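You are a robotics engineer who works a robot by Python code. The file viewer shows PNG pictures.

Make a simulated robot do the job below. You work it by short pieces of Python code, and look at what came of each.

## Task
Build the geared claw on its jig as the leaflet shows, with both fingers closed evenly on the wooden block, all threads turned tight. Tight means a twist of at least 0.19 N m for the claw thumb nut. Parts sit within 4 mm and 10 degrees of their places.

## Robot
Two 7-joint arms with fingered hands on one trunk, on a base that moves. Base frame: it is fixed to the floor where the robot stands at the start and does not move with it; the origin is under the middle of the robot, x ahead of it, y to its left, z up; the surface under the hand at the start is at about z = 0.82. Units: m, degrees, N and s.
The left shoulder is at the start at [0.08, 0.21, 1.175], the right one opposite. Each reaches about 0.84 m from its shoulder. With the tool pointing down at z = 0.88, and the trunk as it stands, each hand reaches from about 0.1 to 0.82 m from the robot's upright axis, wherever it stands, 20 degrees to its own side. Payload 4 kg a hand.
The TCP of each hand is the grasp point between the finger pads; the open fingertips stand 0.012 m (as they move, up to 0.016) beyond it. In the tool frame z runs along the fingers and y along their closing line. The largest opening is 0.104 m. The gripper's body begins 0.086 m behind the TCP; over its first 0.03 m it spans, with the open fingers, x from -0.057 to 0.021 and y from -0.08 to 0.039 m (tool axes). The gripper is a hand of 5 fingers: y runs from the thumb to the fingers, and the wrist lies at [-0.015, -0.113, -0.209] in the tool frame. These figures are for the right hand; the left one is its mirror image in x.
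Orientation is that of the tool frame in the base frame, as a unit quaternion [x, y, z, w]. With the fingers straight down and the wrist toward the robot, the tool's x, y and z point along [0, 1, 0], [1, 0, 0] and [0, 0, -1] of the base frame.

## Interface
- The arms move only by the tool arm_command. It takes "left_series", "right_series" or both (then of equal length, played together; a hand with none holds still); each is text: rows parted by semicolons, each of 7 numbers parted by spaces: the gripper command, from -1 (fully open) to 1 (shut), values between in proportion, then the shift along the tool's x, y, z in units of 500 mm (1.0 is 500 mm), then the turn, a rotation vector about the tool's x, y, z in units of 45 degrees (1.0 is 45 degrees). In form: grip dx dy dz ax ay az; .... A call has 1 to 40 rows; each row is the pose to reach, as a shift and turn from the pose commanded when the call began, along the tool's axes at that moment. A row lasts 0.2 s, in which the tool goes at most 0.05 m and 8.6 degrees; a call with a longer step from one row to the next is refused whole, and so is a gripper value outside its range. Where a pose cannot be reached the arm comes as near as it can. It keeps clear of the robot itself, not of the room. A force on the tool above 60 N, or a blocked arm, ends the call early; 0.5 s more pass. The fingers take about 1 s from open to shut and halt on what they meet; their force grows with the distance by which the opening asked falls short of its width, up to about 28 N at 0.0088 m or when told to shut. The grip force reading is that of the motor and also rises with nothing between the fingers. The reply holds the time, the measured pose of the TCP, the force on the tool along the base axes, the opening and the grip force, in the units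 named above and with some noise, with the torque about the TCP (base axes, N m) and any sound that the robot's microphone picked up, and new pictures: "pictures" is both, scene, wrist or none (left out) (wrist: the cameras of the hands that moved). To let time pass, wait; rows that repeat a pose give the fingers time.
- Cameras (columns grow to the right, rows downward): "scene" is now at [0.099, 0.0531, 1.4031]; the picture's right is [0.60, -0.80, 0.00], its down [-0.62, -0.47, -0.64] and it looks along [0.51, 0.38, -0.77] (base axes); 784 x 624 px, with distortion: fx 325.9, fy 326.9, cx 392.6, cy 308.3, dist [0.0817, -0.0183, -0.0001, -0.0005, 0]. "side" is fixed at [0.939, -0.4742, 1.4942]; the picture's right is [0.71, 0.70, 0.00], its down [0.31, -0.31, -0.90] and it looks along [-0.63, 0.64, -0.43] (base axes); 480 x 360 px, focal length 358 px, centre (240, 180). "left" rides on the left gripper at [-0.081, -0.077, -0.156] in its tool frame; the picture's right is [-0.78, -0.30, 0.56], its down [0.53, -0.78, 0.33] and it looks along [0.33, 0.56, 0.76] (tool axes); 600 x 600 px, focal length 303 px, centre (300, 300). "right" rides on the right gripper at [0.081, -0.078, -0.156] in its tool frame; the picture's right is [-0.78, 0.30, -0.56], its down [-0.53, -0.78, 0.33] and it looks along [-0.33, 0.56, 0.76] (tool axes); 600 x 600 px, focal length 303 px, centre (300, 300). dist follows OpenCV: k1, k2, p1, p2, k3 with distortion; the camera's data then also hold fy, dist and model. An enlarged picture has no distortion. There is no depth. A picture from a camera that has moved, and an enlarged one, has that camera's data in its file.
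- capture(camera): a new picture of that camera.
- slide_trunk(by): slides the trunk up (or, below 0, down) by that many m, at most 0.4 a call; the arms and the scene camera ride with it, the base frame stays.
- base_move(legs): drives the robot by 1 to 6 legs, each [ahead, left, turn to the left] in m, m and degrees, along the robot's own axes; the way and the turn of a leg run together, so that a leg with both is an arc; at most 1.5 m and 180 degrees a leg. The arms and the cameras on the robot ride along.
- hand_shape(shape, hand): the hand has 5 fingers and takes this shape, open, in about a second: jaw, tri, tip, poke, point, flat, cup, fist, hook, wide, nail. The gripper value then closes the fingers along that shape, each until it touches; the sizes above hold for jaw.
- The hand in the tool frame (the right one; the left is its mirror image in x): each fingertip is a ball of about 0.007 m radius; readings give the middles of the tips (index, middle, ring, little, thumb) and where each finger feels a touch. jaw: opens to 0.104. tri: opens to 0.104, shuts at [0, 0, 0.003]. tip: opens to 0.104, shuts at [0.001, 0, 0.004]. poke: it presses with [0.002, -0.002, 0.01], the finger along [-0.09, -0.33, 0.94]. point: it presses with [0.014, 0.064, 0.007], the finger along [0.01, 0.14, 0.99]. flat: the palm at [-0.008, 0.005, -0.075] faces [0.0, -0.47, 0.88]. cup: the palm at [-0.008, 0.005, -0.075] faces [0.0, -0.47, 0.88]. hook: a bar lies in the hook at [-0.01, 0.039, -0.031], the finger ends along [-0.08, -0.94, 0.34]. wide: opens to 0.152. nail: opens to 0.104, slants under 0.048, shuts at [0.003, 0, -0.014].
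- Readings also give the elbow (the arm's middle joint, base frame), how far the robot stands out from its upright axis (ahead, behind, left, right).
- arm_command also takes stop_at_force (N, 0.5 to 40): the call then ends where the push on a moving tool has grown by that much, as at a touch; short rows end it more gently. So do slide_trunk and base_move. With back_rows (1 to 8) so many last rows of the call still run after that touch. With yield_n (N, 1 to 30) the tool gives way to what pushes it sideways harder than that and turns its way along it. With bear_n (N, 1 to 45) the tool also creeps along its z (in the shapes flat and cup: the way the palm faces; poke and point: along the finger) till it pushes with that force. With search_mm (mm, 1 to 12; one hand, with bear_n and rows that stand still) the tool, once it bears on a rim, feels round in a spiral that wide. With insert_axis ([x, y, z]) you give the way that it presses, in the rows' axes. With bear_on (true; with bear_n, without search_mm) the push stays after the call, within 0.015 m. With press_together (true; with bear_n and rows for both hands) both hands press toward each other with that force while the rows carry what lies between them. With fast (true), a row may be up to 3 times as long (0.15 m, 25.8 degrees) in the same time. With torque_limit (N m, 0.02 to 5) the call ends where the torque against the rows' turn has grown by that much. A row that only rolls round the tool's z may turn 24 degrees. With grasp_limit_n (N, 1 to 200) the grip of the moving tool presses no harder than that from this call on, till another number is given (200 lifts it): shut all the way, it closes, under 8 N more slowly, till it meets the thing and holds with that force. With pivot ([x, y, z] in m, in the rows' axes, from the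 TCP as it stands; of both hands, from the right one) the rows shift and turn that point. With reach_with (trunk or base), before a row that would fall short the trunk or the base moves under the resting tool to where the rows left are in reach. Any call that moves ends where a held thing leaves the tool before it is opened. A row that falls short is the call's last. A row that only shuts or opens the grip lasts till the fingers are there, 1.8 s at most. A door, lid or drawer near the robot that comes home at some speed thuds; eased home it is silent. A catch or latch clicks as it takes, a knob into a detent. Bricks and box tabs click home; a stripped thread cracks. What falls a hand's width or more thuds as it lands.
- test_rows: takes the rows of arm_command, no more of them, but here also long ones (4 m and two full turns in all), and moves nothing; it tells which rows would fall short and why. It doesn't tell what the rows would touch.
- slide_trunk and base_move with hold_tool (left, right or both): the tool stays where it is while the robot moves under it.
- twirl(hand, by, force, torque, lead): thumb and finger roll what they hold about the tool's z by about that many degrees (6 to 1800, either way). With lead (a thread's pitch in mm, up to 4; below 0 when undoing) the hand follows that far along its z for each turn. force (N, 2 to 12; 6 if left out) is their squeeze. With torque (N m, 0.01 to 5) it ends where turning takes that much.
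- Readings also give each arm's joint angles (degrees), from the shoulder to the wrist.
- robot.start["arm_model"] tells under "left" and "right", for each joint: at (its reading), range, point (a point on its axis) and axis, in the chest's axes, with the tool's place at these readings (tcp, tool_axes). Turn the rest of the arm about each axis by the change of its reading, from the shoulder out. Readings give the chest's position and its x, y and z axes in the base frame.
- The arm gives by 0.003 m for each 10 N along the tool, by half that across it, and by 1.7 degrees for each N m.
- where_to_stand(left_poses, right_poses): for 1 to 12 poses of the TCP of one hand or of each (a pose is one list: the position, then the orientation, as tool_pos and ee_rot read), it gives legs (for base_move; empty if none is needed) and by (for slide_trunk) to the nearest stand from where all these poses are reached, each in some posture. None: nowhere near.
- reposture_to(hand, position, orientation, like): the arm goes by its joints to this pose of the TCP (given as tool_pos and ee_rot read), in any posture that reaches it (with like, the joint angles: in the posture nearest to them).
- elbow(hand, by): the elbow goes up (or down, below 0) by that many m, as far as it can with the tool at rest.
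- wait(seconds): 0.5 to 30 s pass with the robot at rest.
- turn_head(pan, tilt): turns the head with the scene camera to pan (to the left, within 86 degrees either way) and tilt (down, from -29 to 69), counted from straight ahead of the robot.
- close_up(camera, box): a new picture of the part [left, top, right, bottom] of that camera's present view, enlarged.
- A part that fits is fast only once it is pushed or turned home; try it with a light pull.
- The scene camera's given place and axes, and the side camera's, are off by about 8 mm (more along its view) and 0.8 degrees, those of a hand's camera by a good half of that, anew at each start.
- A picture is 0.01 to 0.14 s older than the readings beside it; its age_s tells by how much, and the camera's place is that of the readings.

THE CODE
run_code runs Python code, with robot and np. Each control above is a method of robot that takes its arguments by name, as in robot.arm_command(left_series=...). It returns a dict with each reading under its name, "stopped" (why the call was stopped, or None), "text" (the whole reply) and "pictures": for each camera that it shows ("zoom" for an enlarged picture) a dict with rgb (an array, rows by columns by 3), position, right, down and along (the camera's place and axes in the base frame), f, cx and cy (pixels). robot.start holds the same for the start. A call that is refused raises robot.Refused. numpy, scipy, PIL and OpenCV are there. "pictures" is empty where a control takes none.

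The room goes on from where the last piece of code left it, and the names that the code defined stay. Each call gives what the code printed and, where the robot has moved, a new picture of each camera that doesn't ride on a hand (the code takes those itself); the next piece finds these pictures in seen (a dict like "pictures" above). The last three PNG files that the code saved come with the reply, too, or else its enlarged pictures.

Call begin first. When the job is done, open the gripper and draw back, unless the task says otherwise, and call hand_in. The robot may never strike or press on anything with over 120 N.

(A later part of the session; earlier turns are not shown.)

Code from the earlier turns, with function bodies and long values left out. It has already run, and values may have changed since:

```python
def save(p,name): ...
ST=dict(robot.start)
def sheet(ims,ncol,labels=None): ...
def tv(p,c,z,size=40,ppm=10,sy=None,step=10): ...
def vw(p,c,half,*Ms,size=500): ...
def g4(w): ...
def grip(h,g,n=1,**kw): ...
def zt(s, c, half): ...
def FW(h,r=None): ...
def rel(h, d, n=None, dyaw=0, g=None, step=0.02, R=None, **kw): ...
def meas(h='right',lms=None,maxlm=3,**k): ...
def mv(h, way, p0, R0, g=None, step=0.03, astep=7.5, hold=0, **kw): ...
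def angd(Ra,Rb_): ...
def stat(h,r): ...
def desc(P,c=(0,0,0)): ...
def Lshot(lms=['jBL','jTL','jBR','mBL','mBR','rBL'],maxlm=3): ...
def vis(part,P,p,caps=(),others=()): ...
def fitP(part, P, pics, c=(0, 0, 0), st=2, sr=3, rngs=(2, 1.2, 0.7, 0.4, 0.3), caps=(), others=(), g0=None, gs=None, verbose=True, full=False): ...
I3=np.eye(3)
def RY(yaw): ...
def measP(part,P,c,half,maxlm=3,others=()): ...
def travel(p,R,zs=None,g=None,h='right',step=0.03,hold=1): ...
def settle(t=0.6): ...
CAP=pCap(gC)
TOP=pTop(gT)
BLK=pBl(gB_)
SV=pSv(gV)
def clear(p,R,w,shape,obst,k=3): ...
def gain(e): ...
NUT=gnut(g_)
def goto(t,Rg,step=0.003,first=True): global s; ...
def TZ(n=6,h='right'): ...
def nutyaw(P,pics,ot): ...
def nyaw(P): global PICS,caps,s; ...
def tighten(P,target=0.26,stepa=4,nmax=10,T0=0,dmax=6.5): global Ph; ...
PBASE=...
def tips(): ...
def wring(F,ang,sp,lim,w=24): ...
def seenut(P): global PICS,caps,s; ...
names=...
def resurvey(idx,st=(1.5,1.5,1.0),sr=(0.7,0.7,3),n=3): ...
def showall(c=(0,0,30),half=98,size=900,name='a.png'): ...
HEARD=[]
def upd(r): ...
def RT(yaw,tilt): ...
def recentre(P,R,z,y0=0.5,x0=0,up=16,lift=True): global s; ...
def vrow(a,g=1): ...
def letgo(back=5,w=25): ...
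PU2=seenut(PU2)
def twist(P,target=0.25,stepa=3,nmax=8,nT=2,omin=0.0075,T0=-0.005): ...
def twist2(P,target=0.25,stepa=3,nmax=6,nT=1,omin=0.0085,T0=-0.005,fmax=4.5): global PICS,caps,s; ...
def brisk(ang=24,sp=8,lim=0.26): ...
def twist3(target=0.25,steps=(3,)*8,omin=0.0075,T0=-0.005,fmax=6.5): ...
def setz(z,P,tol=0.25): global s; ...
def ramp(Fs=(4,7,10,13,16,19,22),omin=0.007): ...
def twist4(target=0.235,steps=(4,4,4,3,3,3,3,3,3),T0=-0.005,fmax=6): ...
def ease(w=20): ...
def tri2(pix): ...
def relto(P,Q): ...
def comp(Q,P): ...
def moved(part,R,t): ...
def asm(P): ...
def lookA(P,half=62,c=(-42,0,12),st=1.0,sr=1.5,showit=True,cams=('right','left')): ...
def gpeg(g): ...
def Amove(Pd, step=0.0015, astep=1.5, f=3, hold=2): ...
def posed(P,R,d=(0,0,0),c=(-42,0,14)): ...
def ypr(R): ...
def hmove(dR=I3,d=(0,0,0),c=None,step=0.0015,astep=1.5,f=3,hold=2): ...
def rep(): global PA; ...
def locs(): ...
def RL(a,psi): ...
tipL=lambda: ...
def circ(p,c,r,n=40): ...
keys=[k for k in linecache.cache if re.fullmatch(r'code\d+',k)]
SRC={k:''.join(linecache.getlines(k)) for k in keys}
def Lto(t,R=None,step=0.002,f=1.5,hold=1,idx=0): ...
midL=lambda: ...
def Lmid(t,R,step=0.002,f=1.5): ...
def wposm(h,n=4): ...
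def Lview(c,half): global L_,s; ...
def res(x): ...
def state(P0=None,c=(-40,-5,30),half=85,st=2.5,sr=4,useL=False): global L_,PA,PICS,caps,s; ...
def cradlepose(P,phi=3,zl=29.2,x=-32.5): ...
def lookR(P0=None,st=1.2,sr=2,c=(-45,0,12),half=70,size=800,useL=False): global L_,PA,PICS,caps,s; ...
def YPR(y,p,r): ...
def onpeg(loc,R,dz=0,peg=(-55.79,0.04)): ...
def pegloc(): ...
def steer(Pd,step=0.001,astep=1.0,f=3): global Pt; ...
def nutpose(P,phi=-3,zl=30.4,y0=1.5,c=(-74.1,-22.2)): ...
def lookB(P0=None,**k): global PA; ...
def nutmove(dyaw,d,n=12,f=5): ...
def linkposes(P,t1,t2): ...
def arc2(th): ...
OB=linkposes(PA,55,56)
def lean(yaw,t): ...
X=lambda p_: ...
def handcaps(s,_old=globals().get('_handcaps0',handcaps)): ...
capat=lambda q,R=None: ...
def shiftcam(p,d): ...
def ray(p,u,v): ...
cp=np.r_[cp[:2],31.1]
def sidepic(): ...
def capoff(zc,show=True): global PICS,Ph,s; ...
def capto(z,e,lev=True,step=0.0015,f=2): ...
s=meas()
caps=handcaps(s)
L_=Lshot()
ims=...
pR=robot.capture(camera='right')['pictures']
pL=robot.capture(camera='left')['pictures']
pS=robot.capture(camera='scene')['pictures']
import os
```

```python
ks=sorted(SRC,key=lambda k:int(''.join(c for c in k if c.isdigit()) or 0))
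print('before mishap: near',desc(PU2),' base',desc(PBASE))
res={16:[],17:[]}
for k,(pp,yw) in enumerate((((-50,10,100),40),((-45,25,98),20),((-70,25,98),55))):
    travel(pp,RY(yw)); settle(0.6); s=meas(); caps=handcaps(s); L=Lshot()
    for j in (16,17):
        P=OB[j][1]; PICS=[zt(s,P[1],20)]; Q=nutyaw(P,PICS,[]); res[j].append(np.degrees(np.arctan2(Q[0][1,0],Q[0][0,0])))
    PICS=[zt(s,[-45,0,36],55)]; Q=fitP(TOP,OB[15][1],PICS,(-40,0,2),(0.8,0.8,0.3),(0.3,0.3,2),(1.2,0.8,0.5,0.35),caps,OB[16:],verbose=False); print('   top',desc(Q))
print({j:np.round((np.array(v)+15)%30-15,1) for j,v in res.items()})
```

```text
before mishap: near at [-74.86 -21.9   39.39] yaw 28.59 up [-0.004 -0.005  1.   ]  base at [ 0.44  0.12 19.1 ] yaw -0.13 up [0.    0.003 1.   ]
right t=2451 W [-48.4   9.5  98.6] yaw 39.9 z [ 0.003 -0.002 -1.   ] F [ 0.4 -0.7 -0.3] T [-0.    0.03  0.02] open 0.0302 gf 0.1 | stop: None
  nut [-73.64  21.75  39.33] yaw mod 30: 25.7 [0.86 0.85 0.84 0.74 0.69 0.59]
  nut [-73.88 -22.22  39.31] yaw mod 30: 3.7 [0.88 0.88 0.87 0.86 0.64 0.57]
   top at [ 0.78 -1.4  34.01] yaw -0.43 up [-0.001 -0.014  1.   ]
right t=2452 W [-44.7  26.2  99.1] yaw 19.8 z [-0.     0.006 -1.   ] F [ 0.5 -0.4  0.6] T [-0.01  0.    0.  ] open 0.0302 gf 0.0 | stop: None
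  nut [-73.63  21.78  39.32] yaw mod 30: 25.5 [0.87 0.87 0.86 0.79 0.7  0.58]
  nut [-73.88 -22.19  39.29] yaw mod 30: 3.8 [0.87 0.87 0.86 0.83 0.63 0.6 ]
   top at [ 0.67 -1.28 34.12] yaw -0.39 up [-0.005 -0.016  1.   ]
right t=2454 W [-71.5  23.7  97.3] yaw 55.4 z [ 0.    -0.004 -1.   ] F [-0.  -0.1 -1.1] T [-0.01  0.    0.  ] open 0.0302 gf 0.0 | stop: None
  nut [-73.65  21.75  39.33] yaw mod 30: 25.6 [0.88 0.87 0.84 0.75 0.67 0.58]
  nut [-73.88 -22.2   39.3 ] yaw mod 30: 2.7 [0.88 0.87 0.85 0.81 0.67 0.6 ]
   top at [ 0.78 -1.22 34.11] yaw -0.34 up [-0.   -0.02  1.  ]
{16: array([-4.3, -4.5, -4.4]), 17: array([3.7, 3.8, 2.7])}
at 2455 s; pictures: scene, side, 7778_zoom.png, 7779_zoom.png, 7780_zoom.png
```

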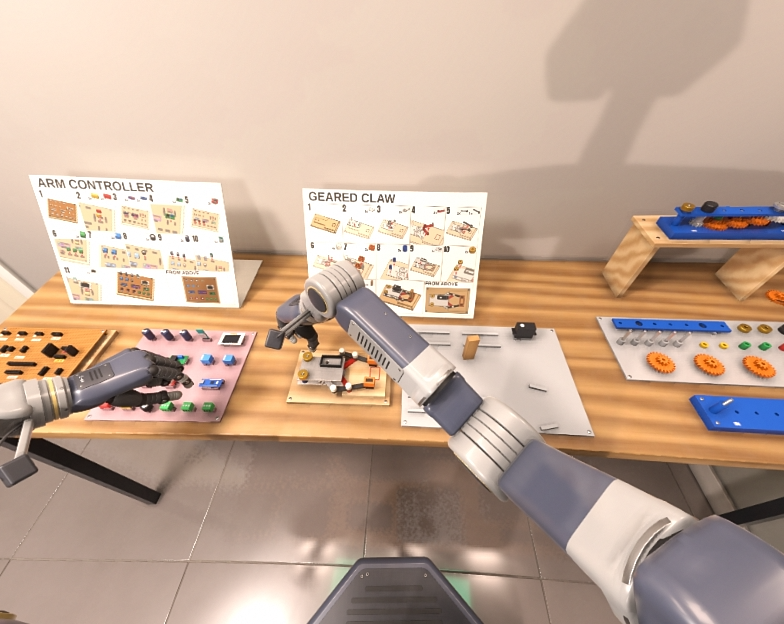

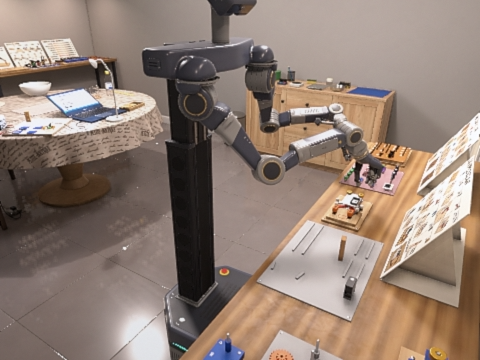

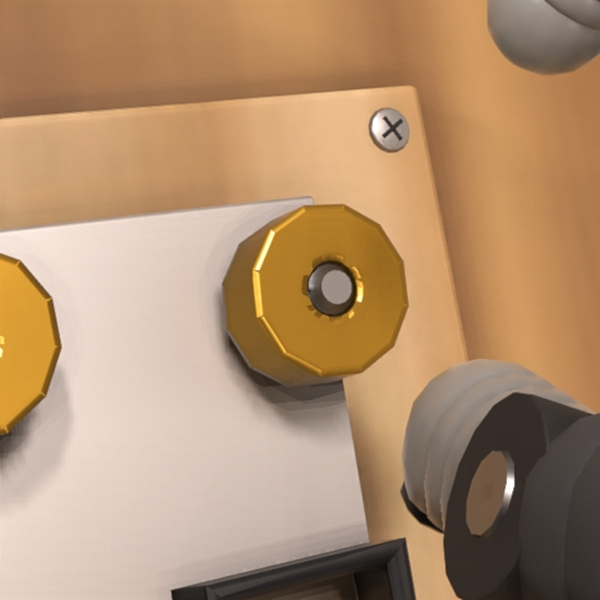

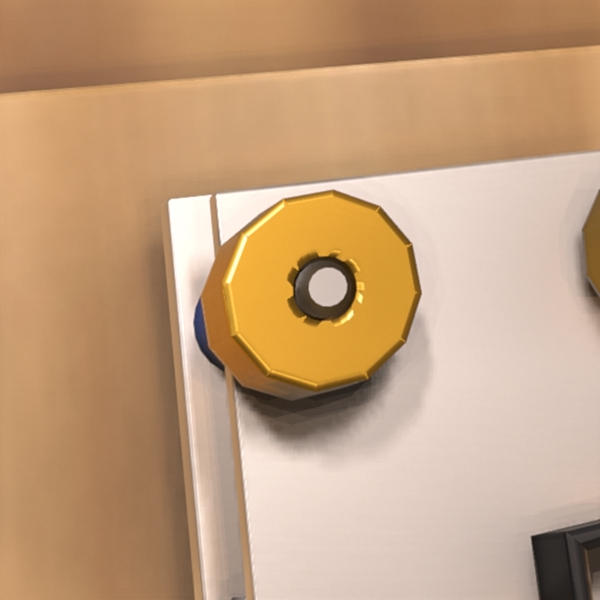

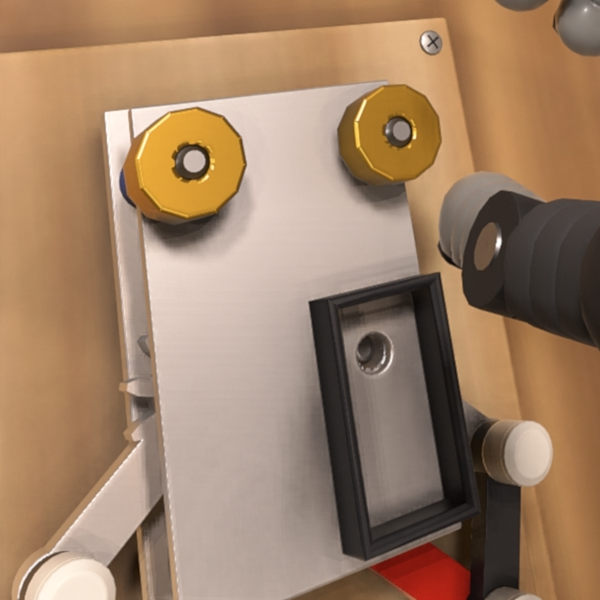

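```python
PU2=OB[17][1]; PU1=OB[16][1]
AL={names[i]:OB[i] for i in range(len(OB)) if i!=17}
print(clear(np.r_[PU2[1][:2],49.7],RT(66,-3),24,'tri',AL),clear(np.r_[PU2[1][:2],49.7],RT(66,-3),12,'tri',AL))
travel(np.r_[PU2[1][:2],88],RY(66),g=g4(24)); settle(0.5); s=meas(); PU2=seenut(PU2)
recentre(PU2,RT(66,-3),49.7,y0=0.3,lift=False); print(s.p)
Q=seenut(PU2)
```

```text
[('top', 0.6), ('sp2', 4.3), ('base', 5.6)] [('top', -0.2), ('base', 1.4), ('sp2', 3.8)]
right t=2456 W [-73.8 -20.5  89.1] yaw 65.8 z [ 0.002 -0.001 -1.   ] F [ 1.2  0.4 -0.1] T [-0.01 -0.01 -0.03] open 0.0254 gf 0.1 | stop: None
  nut [-73.79 -22.14  39.32] yaw mod 30: 3.8 [0.75 0.75 0.75 0.73 0.65 0.63]
[-73.83 -22.05  89.01] 65.9
  measP ['jBL'] part seen off by [-0.14 -0.16 -0.13] score 0.85
  measP ['jBL'] part seen off by [ 0.   -0.03 -0.  ] score 0.86
  measP ['jBL'] part seen off by [-0.11 -0.03  0.03] score 0.85
  F [-0.1  0.1 -0.3] T [ 0.04  0.02 -0.02] open 0.0254 gf 0.0 touch [] z [-72.8 -21.8  50.1] 
  measP ['jBL'] part seen off by [-0.13 -0.09 -0.05] score 0.84
   at [-0.14 -0.66  0.01]
[-73.4867 -22.9909  49.7083]
  nut [-73.9  -22.22  39.33] yaw mod 30: 5.5 [0.75 0.75 0.75 0.74 0.66 0.64]
[-73.63 -23.05  49.68] 65.9
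at 2465 s; pictures: scene, side, a.png
```

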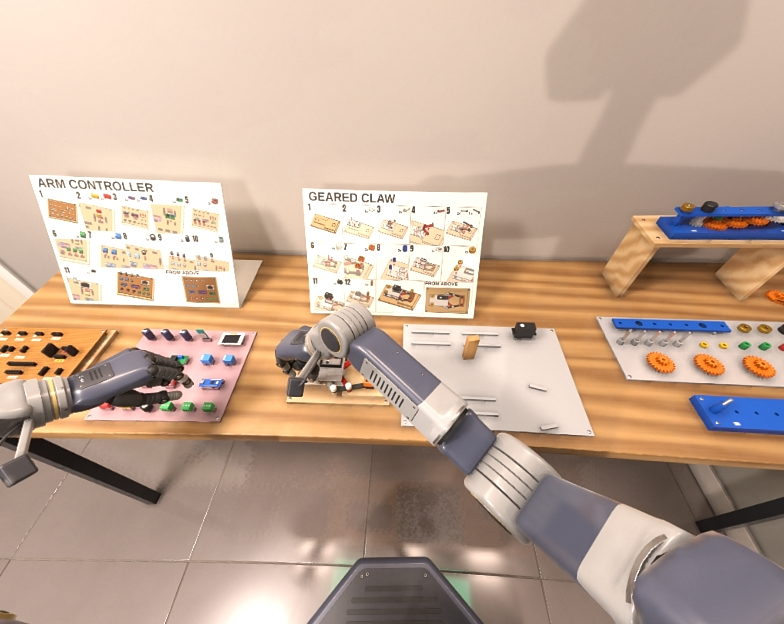

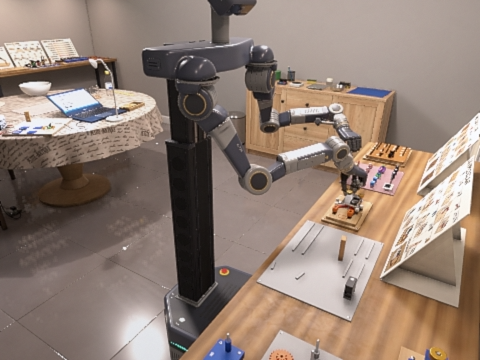

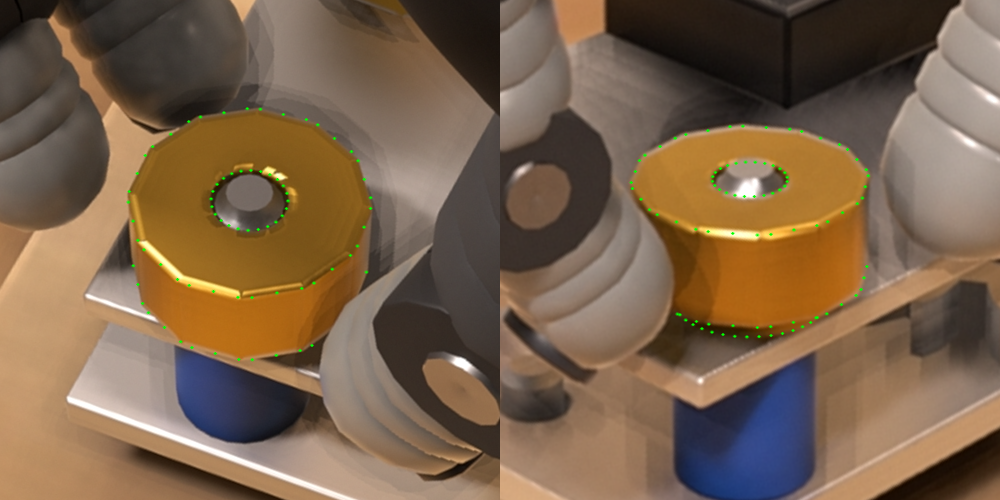

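```python
R=RT(66,-3); pg=np.r_[(PU2[1]-R@np.array([0,0.3,3.5]))[:2],49.7]
for i in range(3):
    s=measP(NUT,PU2,(0,0,4),24,others=OB[:16]); e=s.p-pg; print('  e',e.round(2),'tool',(R.T@e).round(2))
    if abs((R.T@e)[0])<0.4 and abs((R.T@e)[1])<0.6 and abs(e[2])<0.5: break
    t=np.r_[s.p[:2]-gain(e),pg[2]+0.2]
    r=mv('right',[(t+[0,0,2.5],R),(t+[0,0,2.5],R),(t,R)],s.p,s.Rt,step=0.0013,hold=2); r=settle(0.6); stat('right',r)
print(TZ(4))
```

```text
measP ['jBL'] part seen off by [-0.14 -0.1  -0.05] score 0.85
  e [-0.15 -0.63  0.03] tool [ 0.63 -0.12 -0.04]
  F [-0.2 -0.3 -0. ] T [ 0.01 -0.01  0.01] open 0.0254 gf 0.1 touch [] z [-72.6 -21.2  50.5] 
  measP ['jBL'] part seen off by [-0.23 -0.27 -0.24] score 0.83
  e [-0.16  0.33 -0.35] tool [-0.24  0.26  0.36]
(array([ 0.0122, -0.0029, -0.0025]), array([ 0.28  , -0.1187, -0.375 ]))
at 2473 s; pictures: scene, side, 7831_zoom.png, 7835_zoom.png, 7836_zoom.png
```

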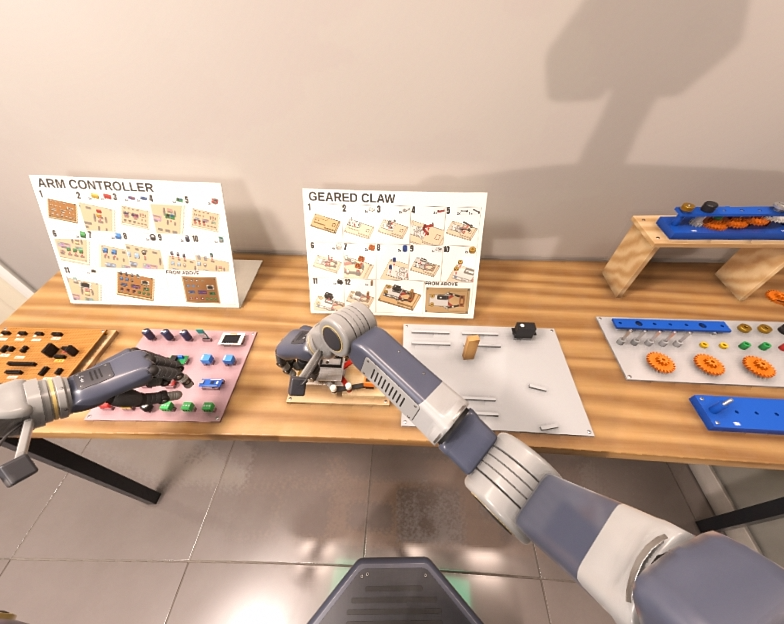

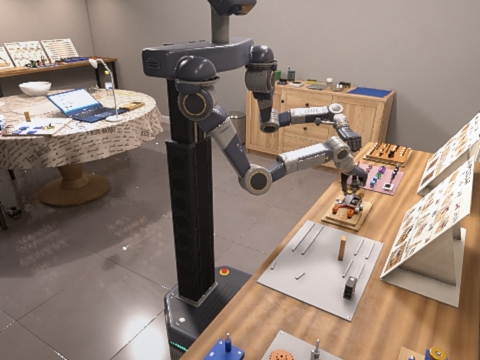

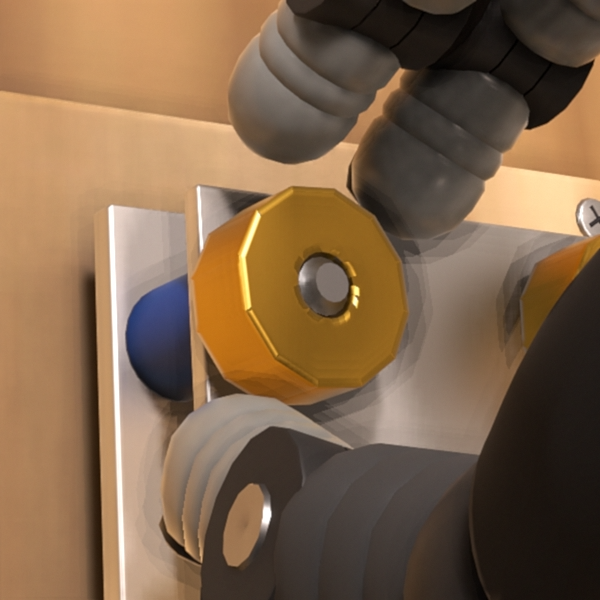

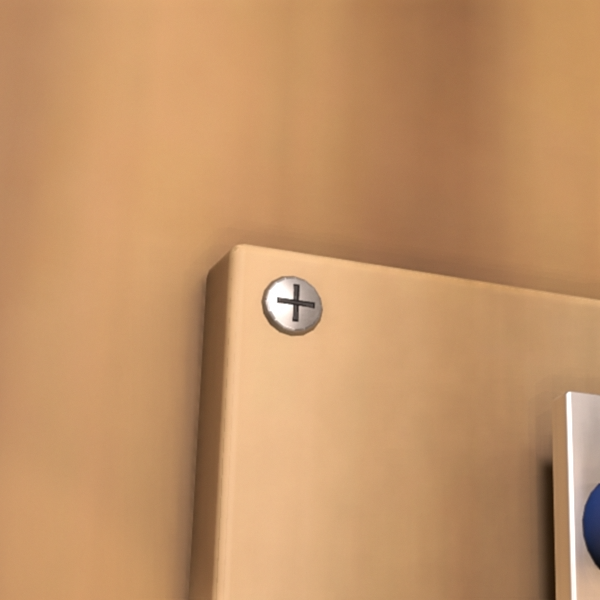

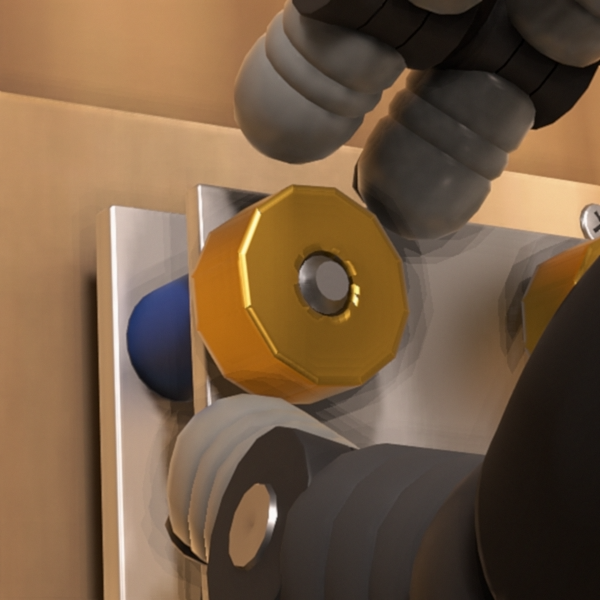

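```python
s=meas()
ramp((4,7,10,13,16,19),omin=0.0093)
if ST['right_opening']>0.0093 and ST['right_grasp_force']>15:
    log=twist4(target=0.24,steps=(3,)*9,T0=-0.003,fmax=6); letgo(4 if log[-1]>0.1 else 0.01,w=24)
else: letgo(0.01,w=24)
Q=seenut(PU2); print(HEARD)
```

```text
4 open 0.0115 gf 3.0 [-0.2 -0.   0.1] [[8.5, 11.7, 3.9], [-9.5, 11.7, 4.1], [-0.8, -13.4, 3.0]]
    7 open 0.0124 gf 6.2 [-0.2  0.   0.2] [[8.0, 11.9, 3.5], [-9.2, 11.2, 4.1], [0.1, -13.4, 1.6]]
    10 open 0.0101 gf 9.2 [ 0.1 -0.2  0.3] [[8.1, 11.0, 3.7], [-9.2, 11.2, 4.1], [0.2, -13.1, 4.1]]
    13 open 0.0109 gf 9.9 [-0.6 -0.5  0.4] [[8.1, 11.0, 3.7], [-9.2, 11.2, 4.1], [0.5, -13.7, 2.5]]
    16 open 0.0103 gf 11.1 [ 0.1 -0.1  0.3] [[7.9, 10.9, 2.8], [-9.2, 11.2, 4.1], [0.0, -11.4, 3.1]]
    19 open 0.0096 gf 15.6 [0.2 0.2 0.1] [[9.0, 11.2, 2.8], [-9.2, 11.2, 4.1], [-0.2, -12.7, 1.6]]
  F [ 0.5  0.7 -0.1] T [ 0.01 -0.02  0.02] open 0.0093 gf 17.9 touch [(0, [7.0, 8.3, 3.0]), (1, [-5.9, 8.5, 6.2]), (4, [0.1, -9.5, 3.4])] z [-72.5 -22.5  50.3] 
  F [ 0.8  0.5 -0.5] T [ 0.02  0.01 -0.05] open 0.0092 gf 18.5 touch [(0, [7.1, 7.9, 3.1]), (1, [-5.0, 9.0, 6.1]), (4, [-0.5, -9.0, 3.6])] z [-72.5 -22.4  50.3] 
  F [-0.2  0.2 -0.1] T [-0.02 -0.01  0.01] open 0.0239 gf 0.1 touch [] z [-72.7 -22.7  50.7] 
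  nut [-74.27 -22.36  39.36] yaw mod 30: 5.3 [0.62 0.62 0.61 0.59 0.59 0.58]
[-73.76 -22.25  49.19] 66.2
[]
at 2481 s; pictures: scene, side, a.png
```

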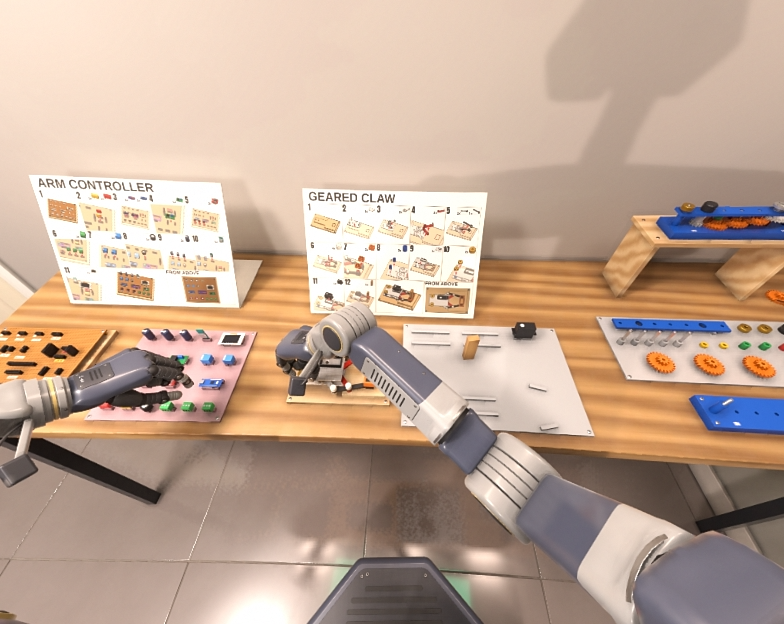

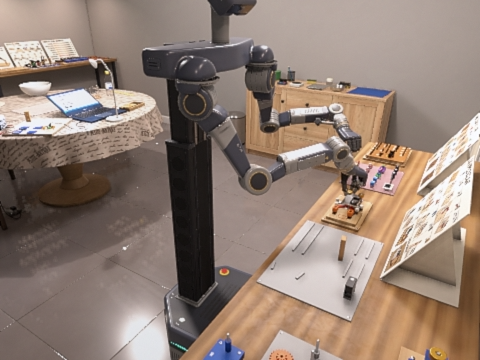

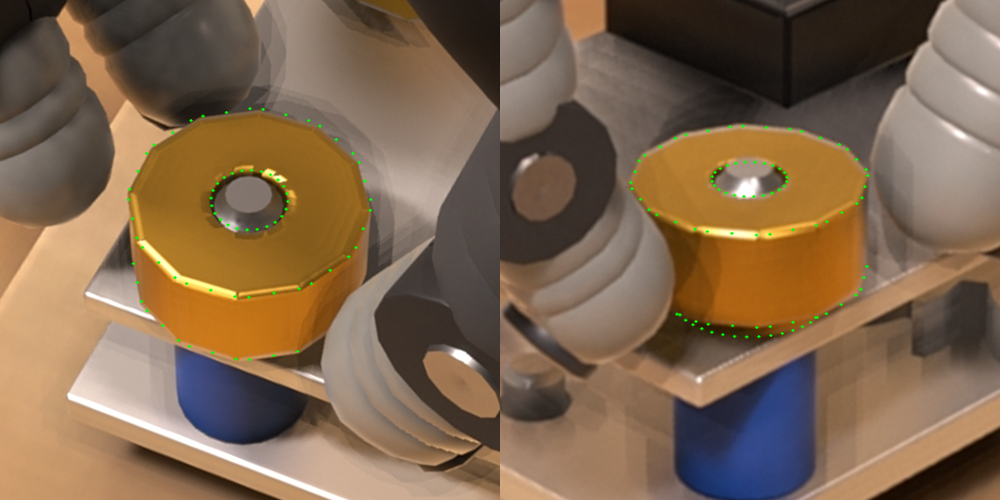

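```python
s=meas()
ramp((4,8,12,16,19),omin=0.0083)
if ST['right_opening']>0.0083 and ST['right_grasp_force']>15:
    log=twist4(target=0.24,steps=(3,)*9,T0=-0.003,fmax=6); letgo(4 if log[-1]>0.1 else 0.01,w=24)
else: letgo(0.01,w=24)
Q=seenut(PU2); print(HEARD)
```

```text
4 open 0.0123 gf 3.4 [-0.1 -0.1  0. ] [[8.3, 12.6, 4.5], [-8.7, 11.3, 4.6], [0.0, -13.1, 3.4]]
    8 open 0.0105 gf 7.7 [0.4 0.2 0.1] [[9.0, 11.1, 3.1], [-8.5, 11.2, 2.9], [0.3, -11.4, 3.4]]
    12 open 0.0105 gf 11.5 [0.3 0.3 0.2] [[8.7, 9.9, 2.8], [-8.5, 11.2, 2.9], [-0.4, -11.8, 1.3]]
    16 open 0.0095 gf 16.5 [ 0.7 -0.1 -0. ] [[8.7, 9.9, 2.8], [-10.1, 9.9, 3.3], [0.0, -11.1, 1.3]]
    19 open 0.0078 gf 19.3 [ 0.6  0.2 -0.1] [[8.8, 10.5, 3.8], [-9.0, 9.8, 4.4], [0.0, -11.1, 1.3]]
  F [ 0.2  0.4 -0.3] T [ 0.01 -0.01  0.01] open 0.0076 gf 19.0 touch [(0, [7.5, 7.7, 2.7]), (1, [-5.9, 9.0, 5.8]), (4, [0.4, -8.1, 2.5])] z [-72.5 -22.4  50.2] 
  F [0.9 0.8 0.1] T [0.03 0.02 0.01] open 0.0076 gf 18.9 touch [(0, [8.4, 8.3, 2.6]), (1, [-5.5, 9.8, 5.4]), (4, [-0.3, -7.5, 2.0])] z [-72.5 -22.5  50.2] 
  F [-0.3 -0.2 -0.1] T [ 0.01 -0.03 -0.01] open 0.024 gf 0.0 touch [] z [-71.9 -23.3  50.7] 
  nut [-74.39 -21.63  39.29] yaw mod 30: 4.3 [0.67 0.65 0.65 0.64 0.62 0.61]
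[-71.92 -23.29  52.07] 66.3
[]
at 2489 s; pictures: scene, side, a.png
```

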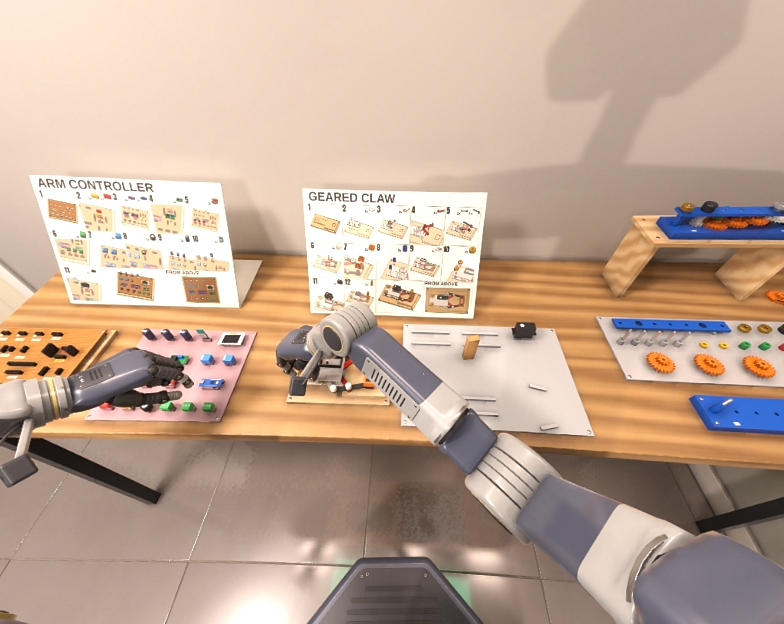

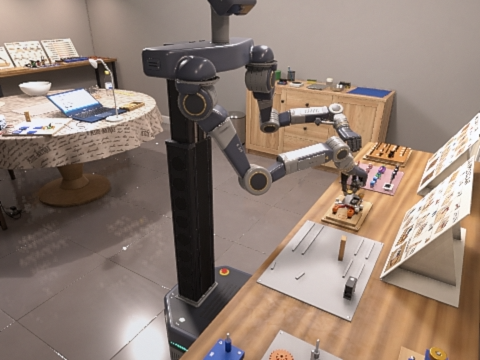

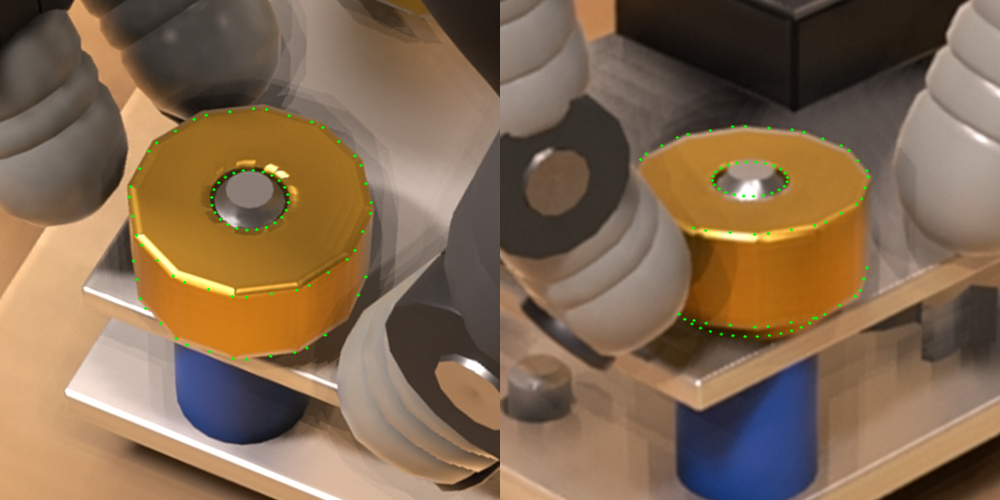

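```python
def centre_nut(P,R,z,y0=0.3,n=4):
    global s
    pg=np.r_[(P[1]-R@np.array([0,y0,3.5]))[:2],z]
    for i in range(n):
        s=measP(NUT,P,(0,0,4),24,others=OB[:16]); e=s.p-pg; et=R.T@e; print('  e',e.round(2),'tool',et.round(2),angd(s.Rt,R).round(2))
        if abs(et[0])<0.45 and abs(et[1])<0.6 and abs(e[2])<0.5: return True
        t=np.r_[s.p[:2]-gain(e),pg[2]+0.3]
        r=mv('right',[(t+[0,0,2.5],R),(t+[0,0,2.5],R),(t,R)],s.p,s.Rt,step=0.0013,hold=2); r=settle(0.6); stat('right',r)
    return False
ok=centre_nut(PU2,RT(66,-3),49.7); print(ok)
if ok:
    ramp((4,7,10,13,16,19),omin=0.007)
    if ST['right_opening']>0.007 and ST['right_grasp_force']>15:
        log=twist4(target=0.24,steps=(3,)*9,T0=-0.003,fmax=6); letgo(4 if log[-1]>0.1 else 0.01,w=24)
    else: letgo(0.01,w=24)
Q=seenut(PU2); print(HEARD)
```

```text
measP ['jBL'] part seen off by [-0.46  0.31  0.43] score 0.77
  e [ 1.89 -1.28  1.94] tool [ 0.4  -2.14 -2.05] [-0.03  0.27  0.28]
  F [ 0.2 -0.6  3.9] T [-0.08 -0.13 -0.02] open 0.0241 gf 0.1 touch [] z [-74.4 -19.9  50.1] 
  measP ['jBL'] part seen off by [-0.79 -0.05  0.14] score 0.83
  e [-0.39  1.24 -0.13] tool [-0.98  0.85  0.17] [-0.02 -0.33 -0.13]
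  F [ 0.2 -0.4  1.7] T [-0.04 -0.02  0.01] open 0.0241 gf 0.1 touch [] z [-72.2 -21.8  50.7] 
  measP ['jBL'] part seen off by [-0.67 -0.06  0.11] score 0.84
  e [0.01 0.67 0.02] tool [-0.62  0.26 -0.  ] [-0.26  0.08 -0.23]
  F [-0.1 -0.   1.2] T [-0.01 -0.01 -0.01] open 0.024 gf 0.1 touch [] z [-73.9 -22.4  49.8] 
  measP ['jBL'] part seen off by [-0.77 -0.25 -0.01] score 0.81
  e [-0.75 -0.09 -0.6 ] tool [0.38 0.62 0.64] [ 0.22 -0.04  0.22]
  F [ 0.1 -0.4 -0.1] T [-0.02 -0.01 -0.01] open 0.024 gf 0.0 touch [] z [-73.8 -21.7  50.7] 
False
  nut [-74.56 -22.01  39.32] yaw mod 30: 4.0 [0.68 0.67 0.67 0.66 0.63 0.59]
[-74.42 -21.96  50.34] 66.2
[]
at 2499 s; pictures: scene, side, a.png
```

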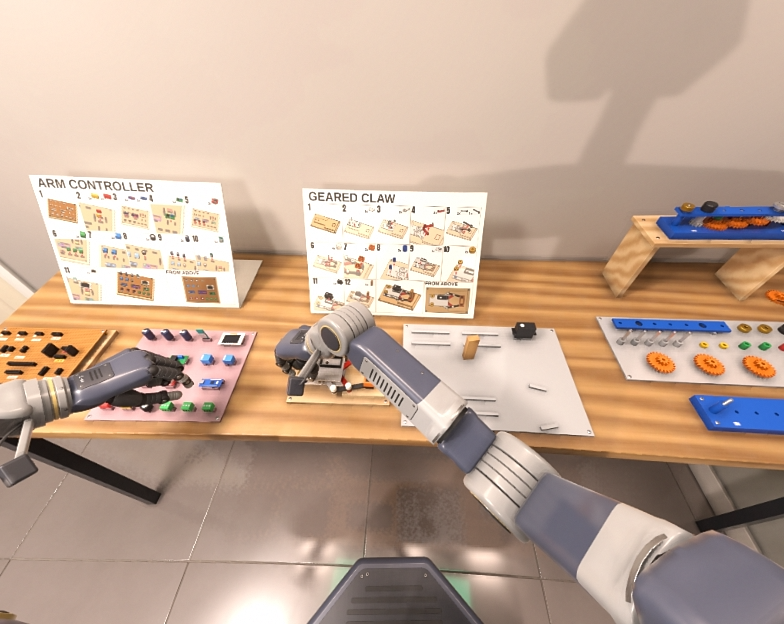

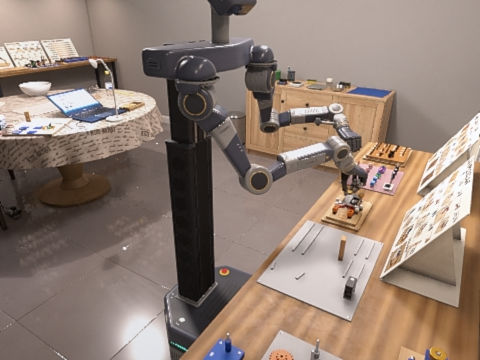

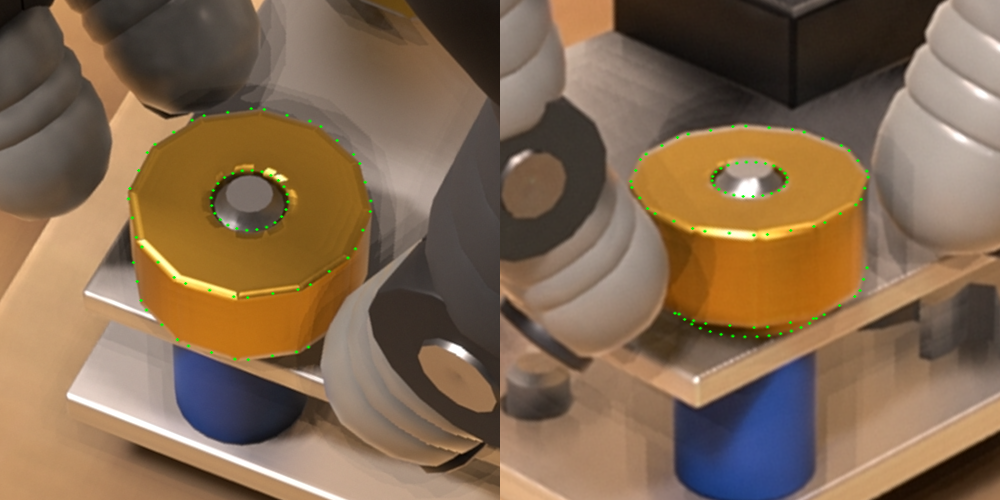

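```python
PU2=Q
r=rel('right',[0,0,-0.4],n=1,hold=2); r=settle(0.6); stat('right',r)
s=measP(NUT,PU2,(0,0,4),24,others=OB[:16]); R=RT(66,-3); pg=np.r_[(PU2[1]-R@np.array([0,0.3,3.5]))[:2],49.7]; e=s.p-pg; et=R.T@e; print(e.round(2),et.round(2))
if abs(et[0])<0.7 and abs(et[1])<0.9 and abs(e[2])<0.7 and FW('right',r)[2]<1:
    ramp((4,7,10,13,16,19),omin=0.007)
    if ST['right_opening']>0.007 and ST['right_grasp_force']>15:
        log=twist4(target=0.24,steps=(3,)*9,T0=-0.003,fmax=6); letgo(4 if log[-1]>0.1 else 0.01,w=24)
    else: letgo(0.01,w=24)
Q=seenut(PU2); print(HEARD)
```

```text
F [ 0.2 -0.4  0.8] T [ 0.01 -0.01 -0.01] open 0.024 gf 0.1 touch [] z [-73.8 -21.7  50.2] 
  measP ['jBL'] part seen off by [ 0.01 -0.11 -0.12] score 0.84
[-0.26  0.34  0.23] [-0.2   0.39 -0.21]
    4 open 0.0016 gf 3.9 [ 1.1 -0.3  2.2] [[8.8, 6.6, 3.8], [-9.1, 9.5, 5.0], [0.6, -11.7, 4.1]]
  F [ 2.5 -0.9  4.7] T [ 0.03  0.15 -0.04] open 0.0014 gf 4.0 touch [] z [-75.1 -21.5  49.5] 
  F [ 7.5 -1.7 13.5] T [ 0.01  0.21 -0.03] open 0.0014 gf 4.0 touch [] z [-75.2 -21.4  49.5] 
  F [ 1.1 -0.6  4. ] T [-0.09 -0.11 -0.01] open 0.0214 gf 0.1 touch [] z [-75.3 -21.1  49. ] 
  nut [-74.79 -21.83  39.29] yaw mod 30: 1.8 [0.76 0.75 0.75 0.74 0.7  0.65]
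[-75.07 -22.09  50.3 ] 65.8
[]
at 2506 s; pictures: scene, side, a.png
```

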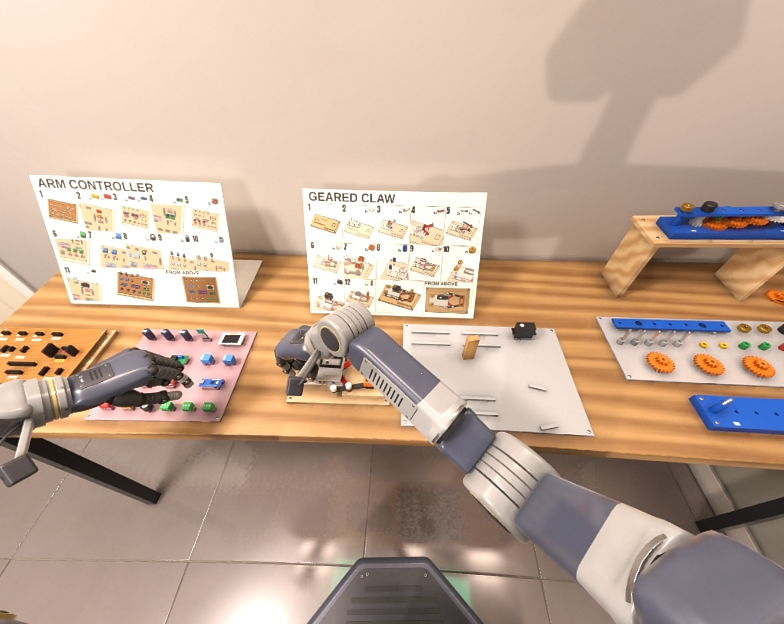

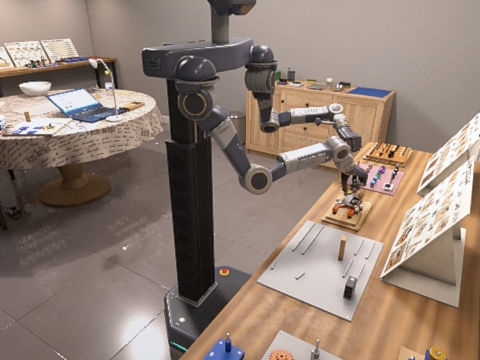

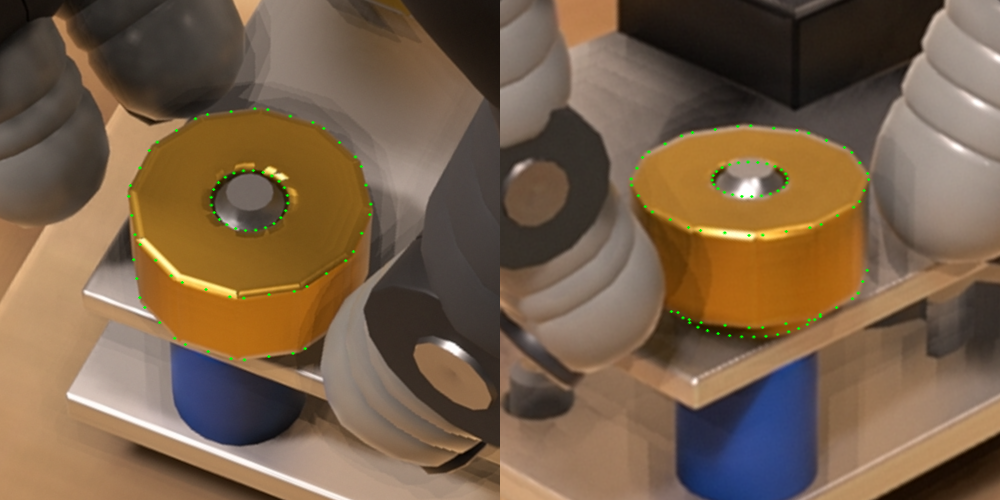

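```python
r=rel('right',[0,0,18],step=0.004,hold=1); r=grip('right',g4(32),3); r=grip('right',g4(25),4); settle(0.5); s=meas()
PU2=seenut(Q)
R=RT(66,-3); recentre(PU2,R,49.9,y0=0.3,lift=False); print(s.p,TZ(3),tips(),ST['right_opening'])
Q=seenut(PU2)
```

```text
nut [-74.78 -21.83  39.34] yaw mod 30: 1.1 [0.76 0.75 0.75 0.71 0.67 0.62]
[-73.53 -22.82  68.45] 65.8
  measP ['jBL'] part seen off by [-0.04 -0.09 -0.08] score 0.87
  measP ['jBL'] part seen off by [0.09 0.01 0.04] score 0.87
  measP ['jBL'] part seen off by [ 0.02 -0.08 -0.05] score 0.87
  F [-0.2  0.3 -0.3] T [-0.    0.03 -0.03] open 0.0244 gf 0.1 touch [] z [-74.8 -20.9  51.1] 
  measP ['jBL'] part seen off by [ 0.06 -0.08 -0.1 ] score 0.84
   at [-0.49  0.47  1.14]
[-74.8268 -21.5492  51.0355] (array([-0.0064, -0.0122,  0.0167]), array([-0.1764, -0.1633, -0.1667])) [[8.9, 20.1, 4.8], [-9.1, 20.0, 3.6], [0.4, -20.9, 2.5]] 0.0244
  nut [-74.73 -21.86  39.27] yaw mod 30: 1.4 [0.7  0.7  0.7  0.69 0.64 0.61]
[-74.8  -21.6   50.97] 66.2
at 2519 s; pictures: scene, side, a.png
```

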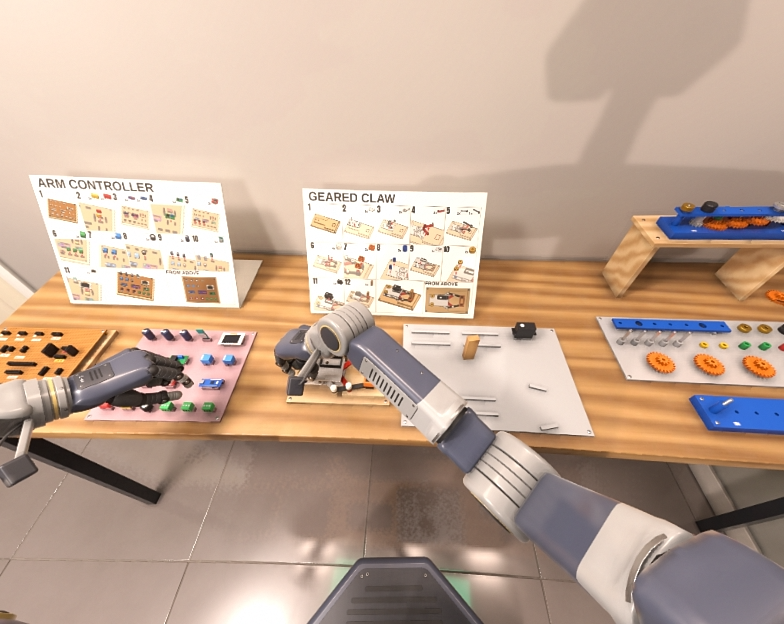

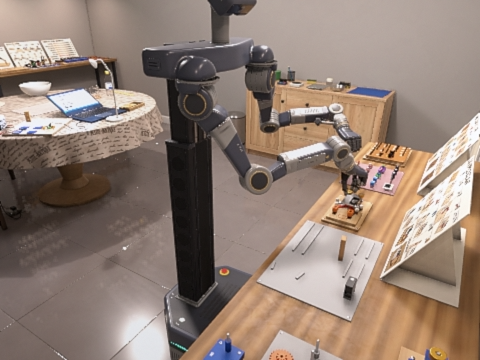

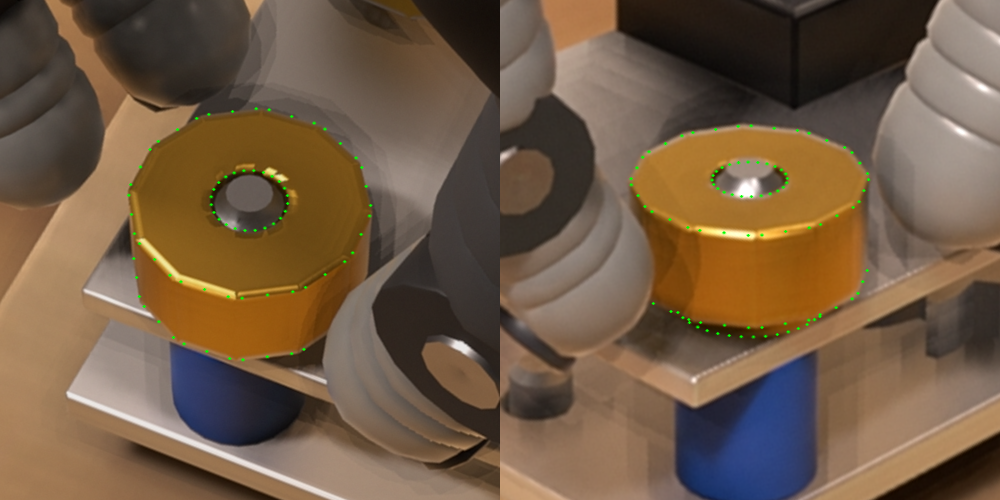

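```python
PU2=Q
r=rel('right',[0.15,-0.15,-0.7],n=2,hold=2); r=settle(0.7); stat('right',r)
s=measP(NUT,PU2,(0,0,4),24,others=OB[:16]); pg=np.r_[(PU2[1]-R@np.array([0,0.3,3.5]))[:2],49.9]; e=s.p-pg; et=R.T@e; print(e.round(2),et.round(2))
def ramp2(Fs,omin=0.007):
    for F in Fs:
        r=grip('right',1,2,grasp_limit_n=F); f=FW('right',r); print('   ',F,'open',ST['right_opening'],'gf',ST['right_grasp_force'],f.round(1),tips())
        if ST['right_opening']<omin or np.linalg.norm(f)>3: return False
    r=settle(0.5); stat('right',r); return ST['right_opening']>omin and ST['right_grasp_force']>0.75*Fs[-1]
if abs(et[0])<0.7 and abs(et[1])<0.9 and abs(e[2])<0.7 and FW('right',r)[2]<0.5:
    if ramp2((4,7,10,13,16,19)):
        log=twist4(target=0.24,steps=(3,)*9,T0=-0.003,fmax=6); letgo(4 if log[-1]>0.1 else 0.01,w=24)
    else: ease(24)
Q=seenut(PU2); print(HEARD)
```

```text
F [ 0.1 -0.1  1.8] T [-0.05 -0.06  0.01] open 0.0245 gf 0.0 touch [] z [-75.4 -20.6  50.4] 
  measP ['jBL'] part seen off by [-0.09 -0.15 -0.15] score 0.86
[-0.48  0.62 -0.03] [-0.37  0.69  0.06]
  nut [-74.81 -21.98  39.24] yaw mod 30: 1.6 [0.69 0.68 0.68 0.68 0.64 0.58]
[-74.84 -21.59  49.72] 66.2
[]
at 2521 s; pictures: scene, side, a.png
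```

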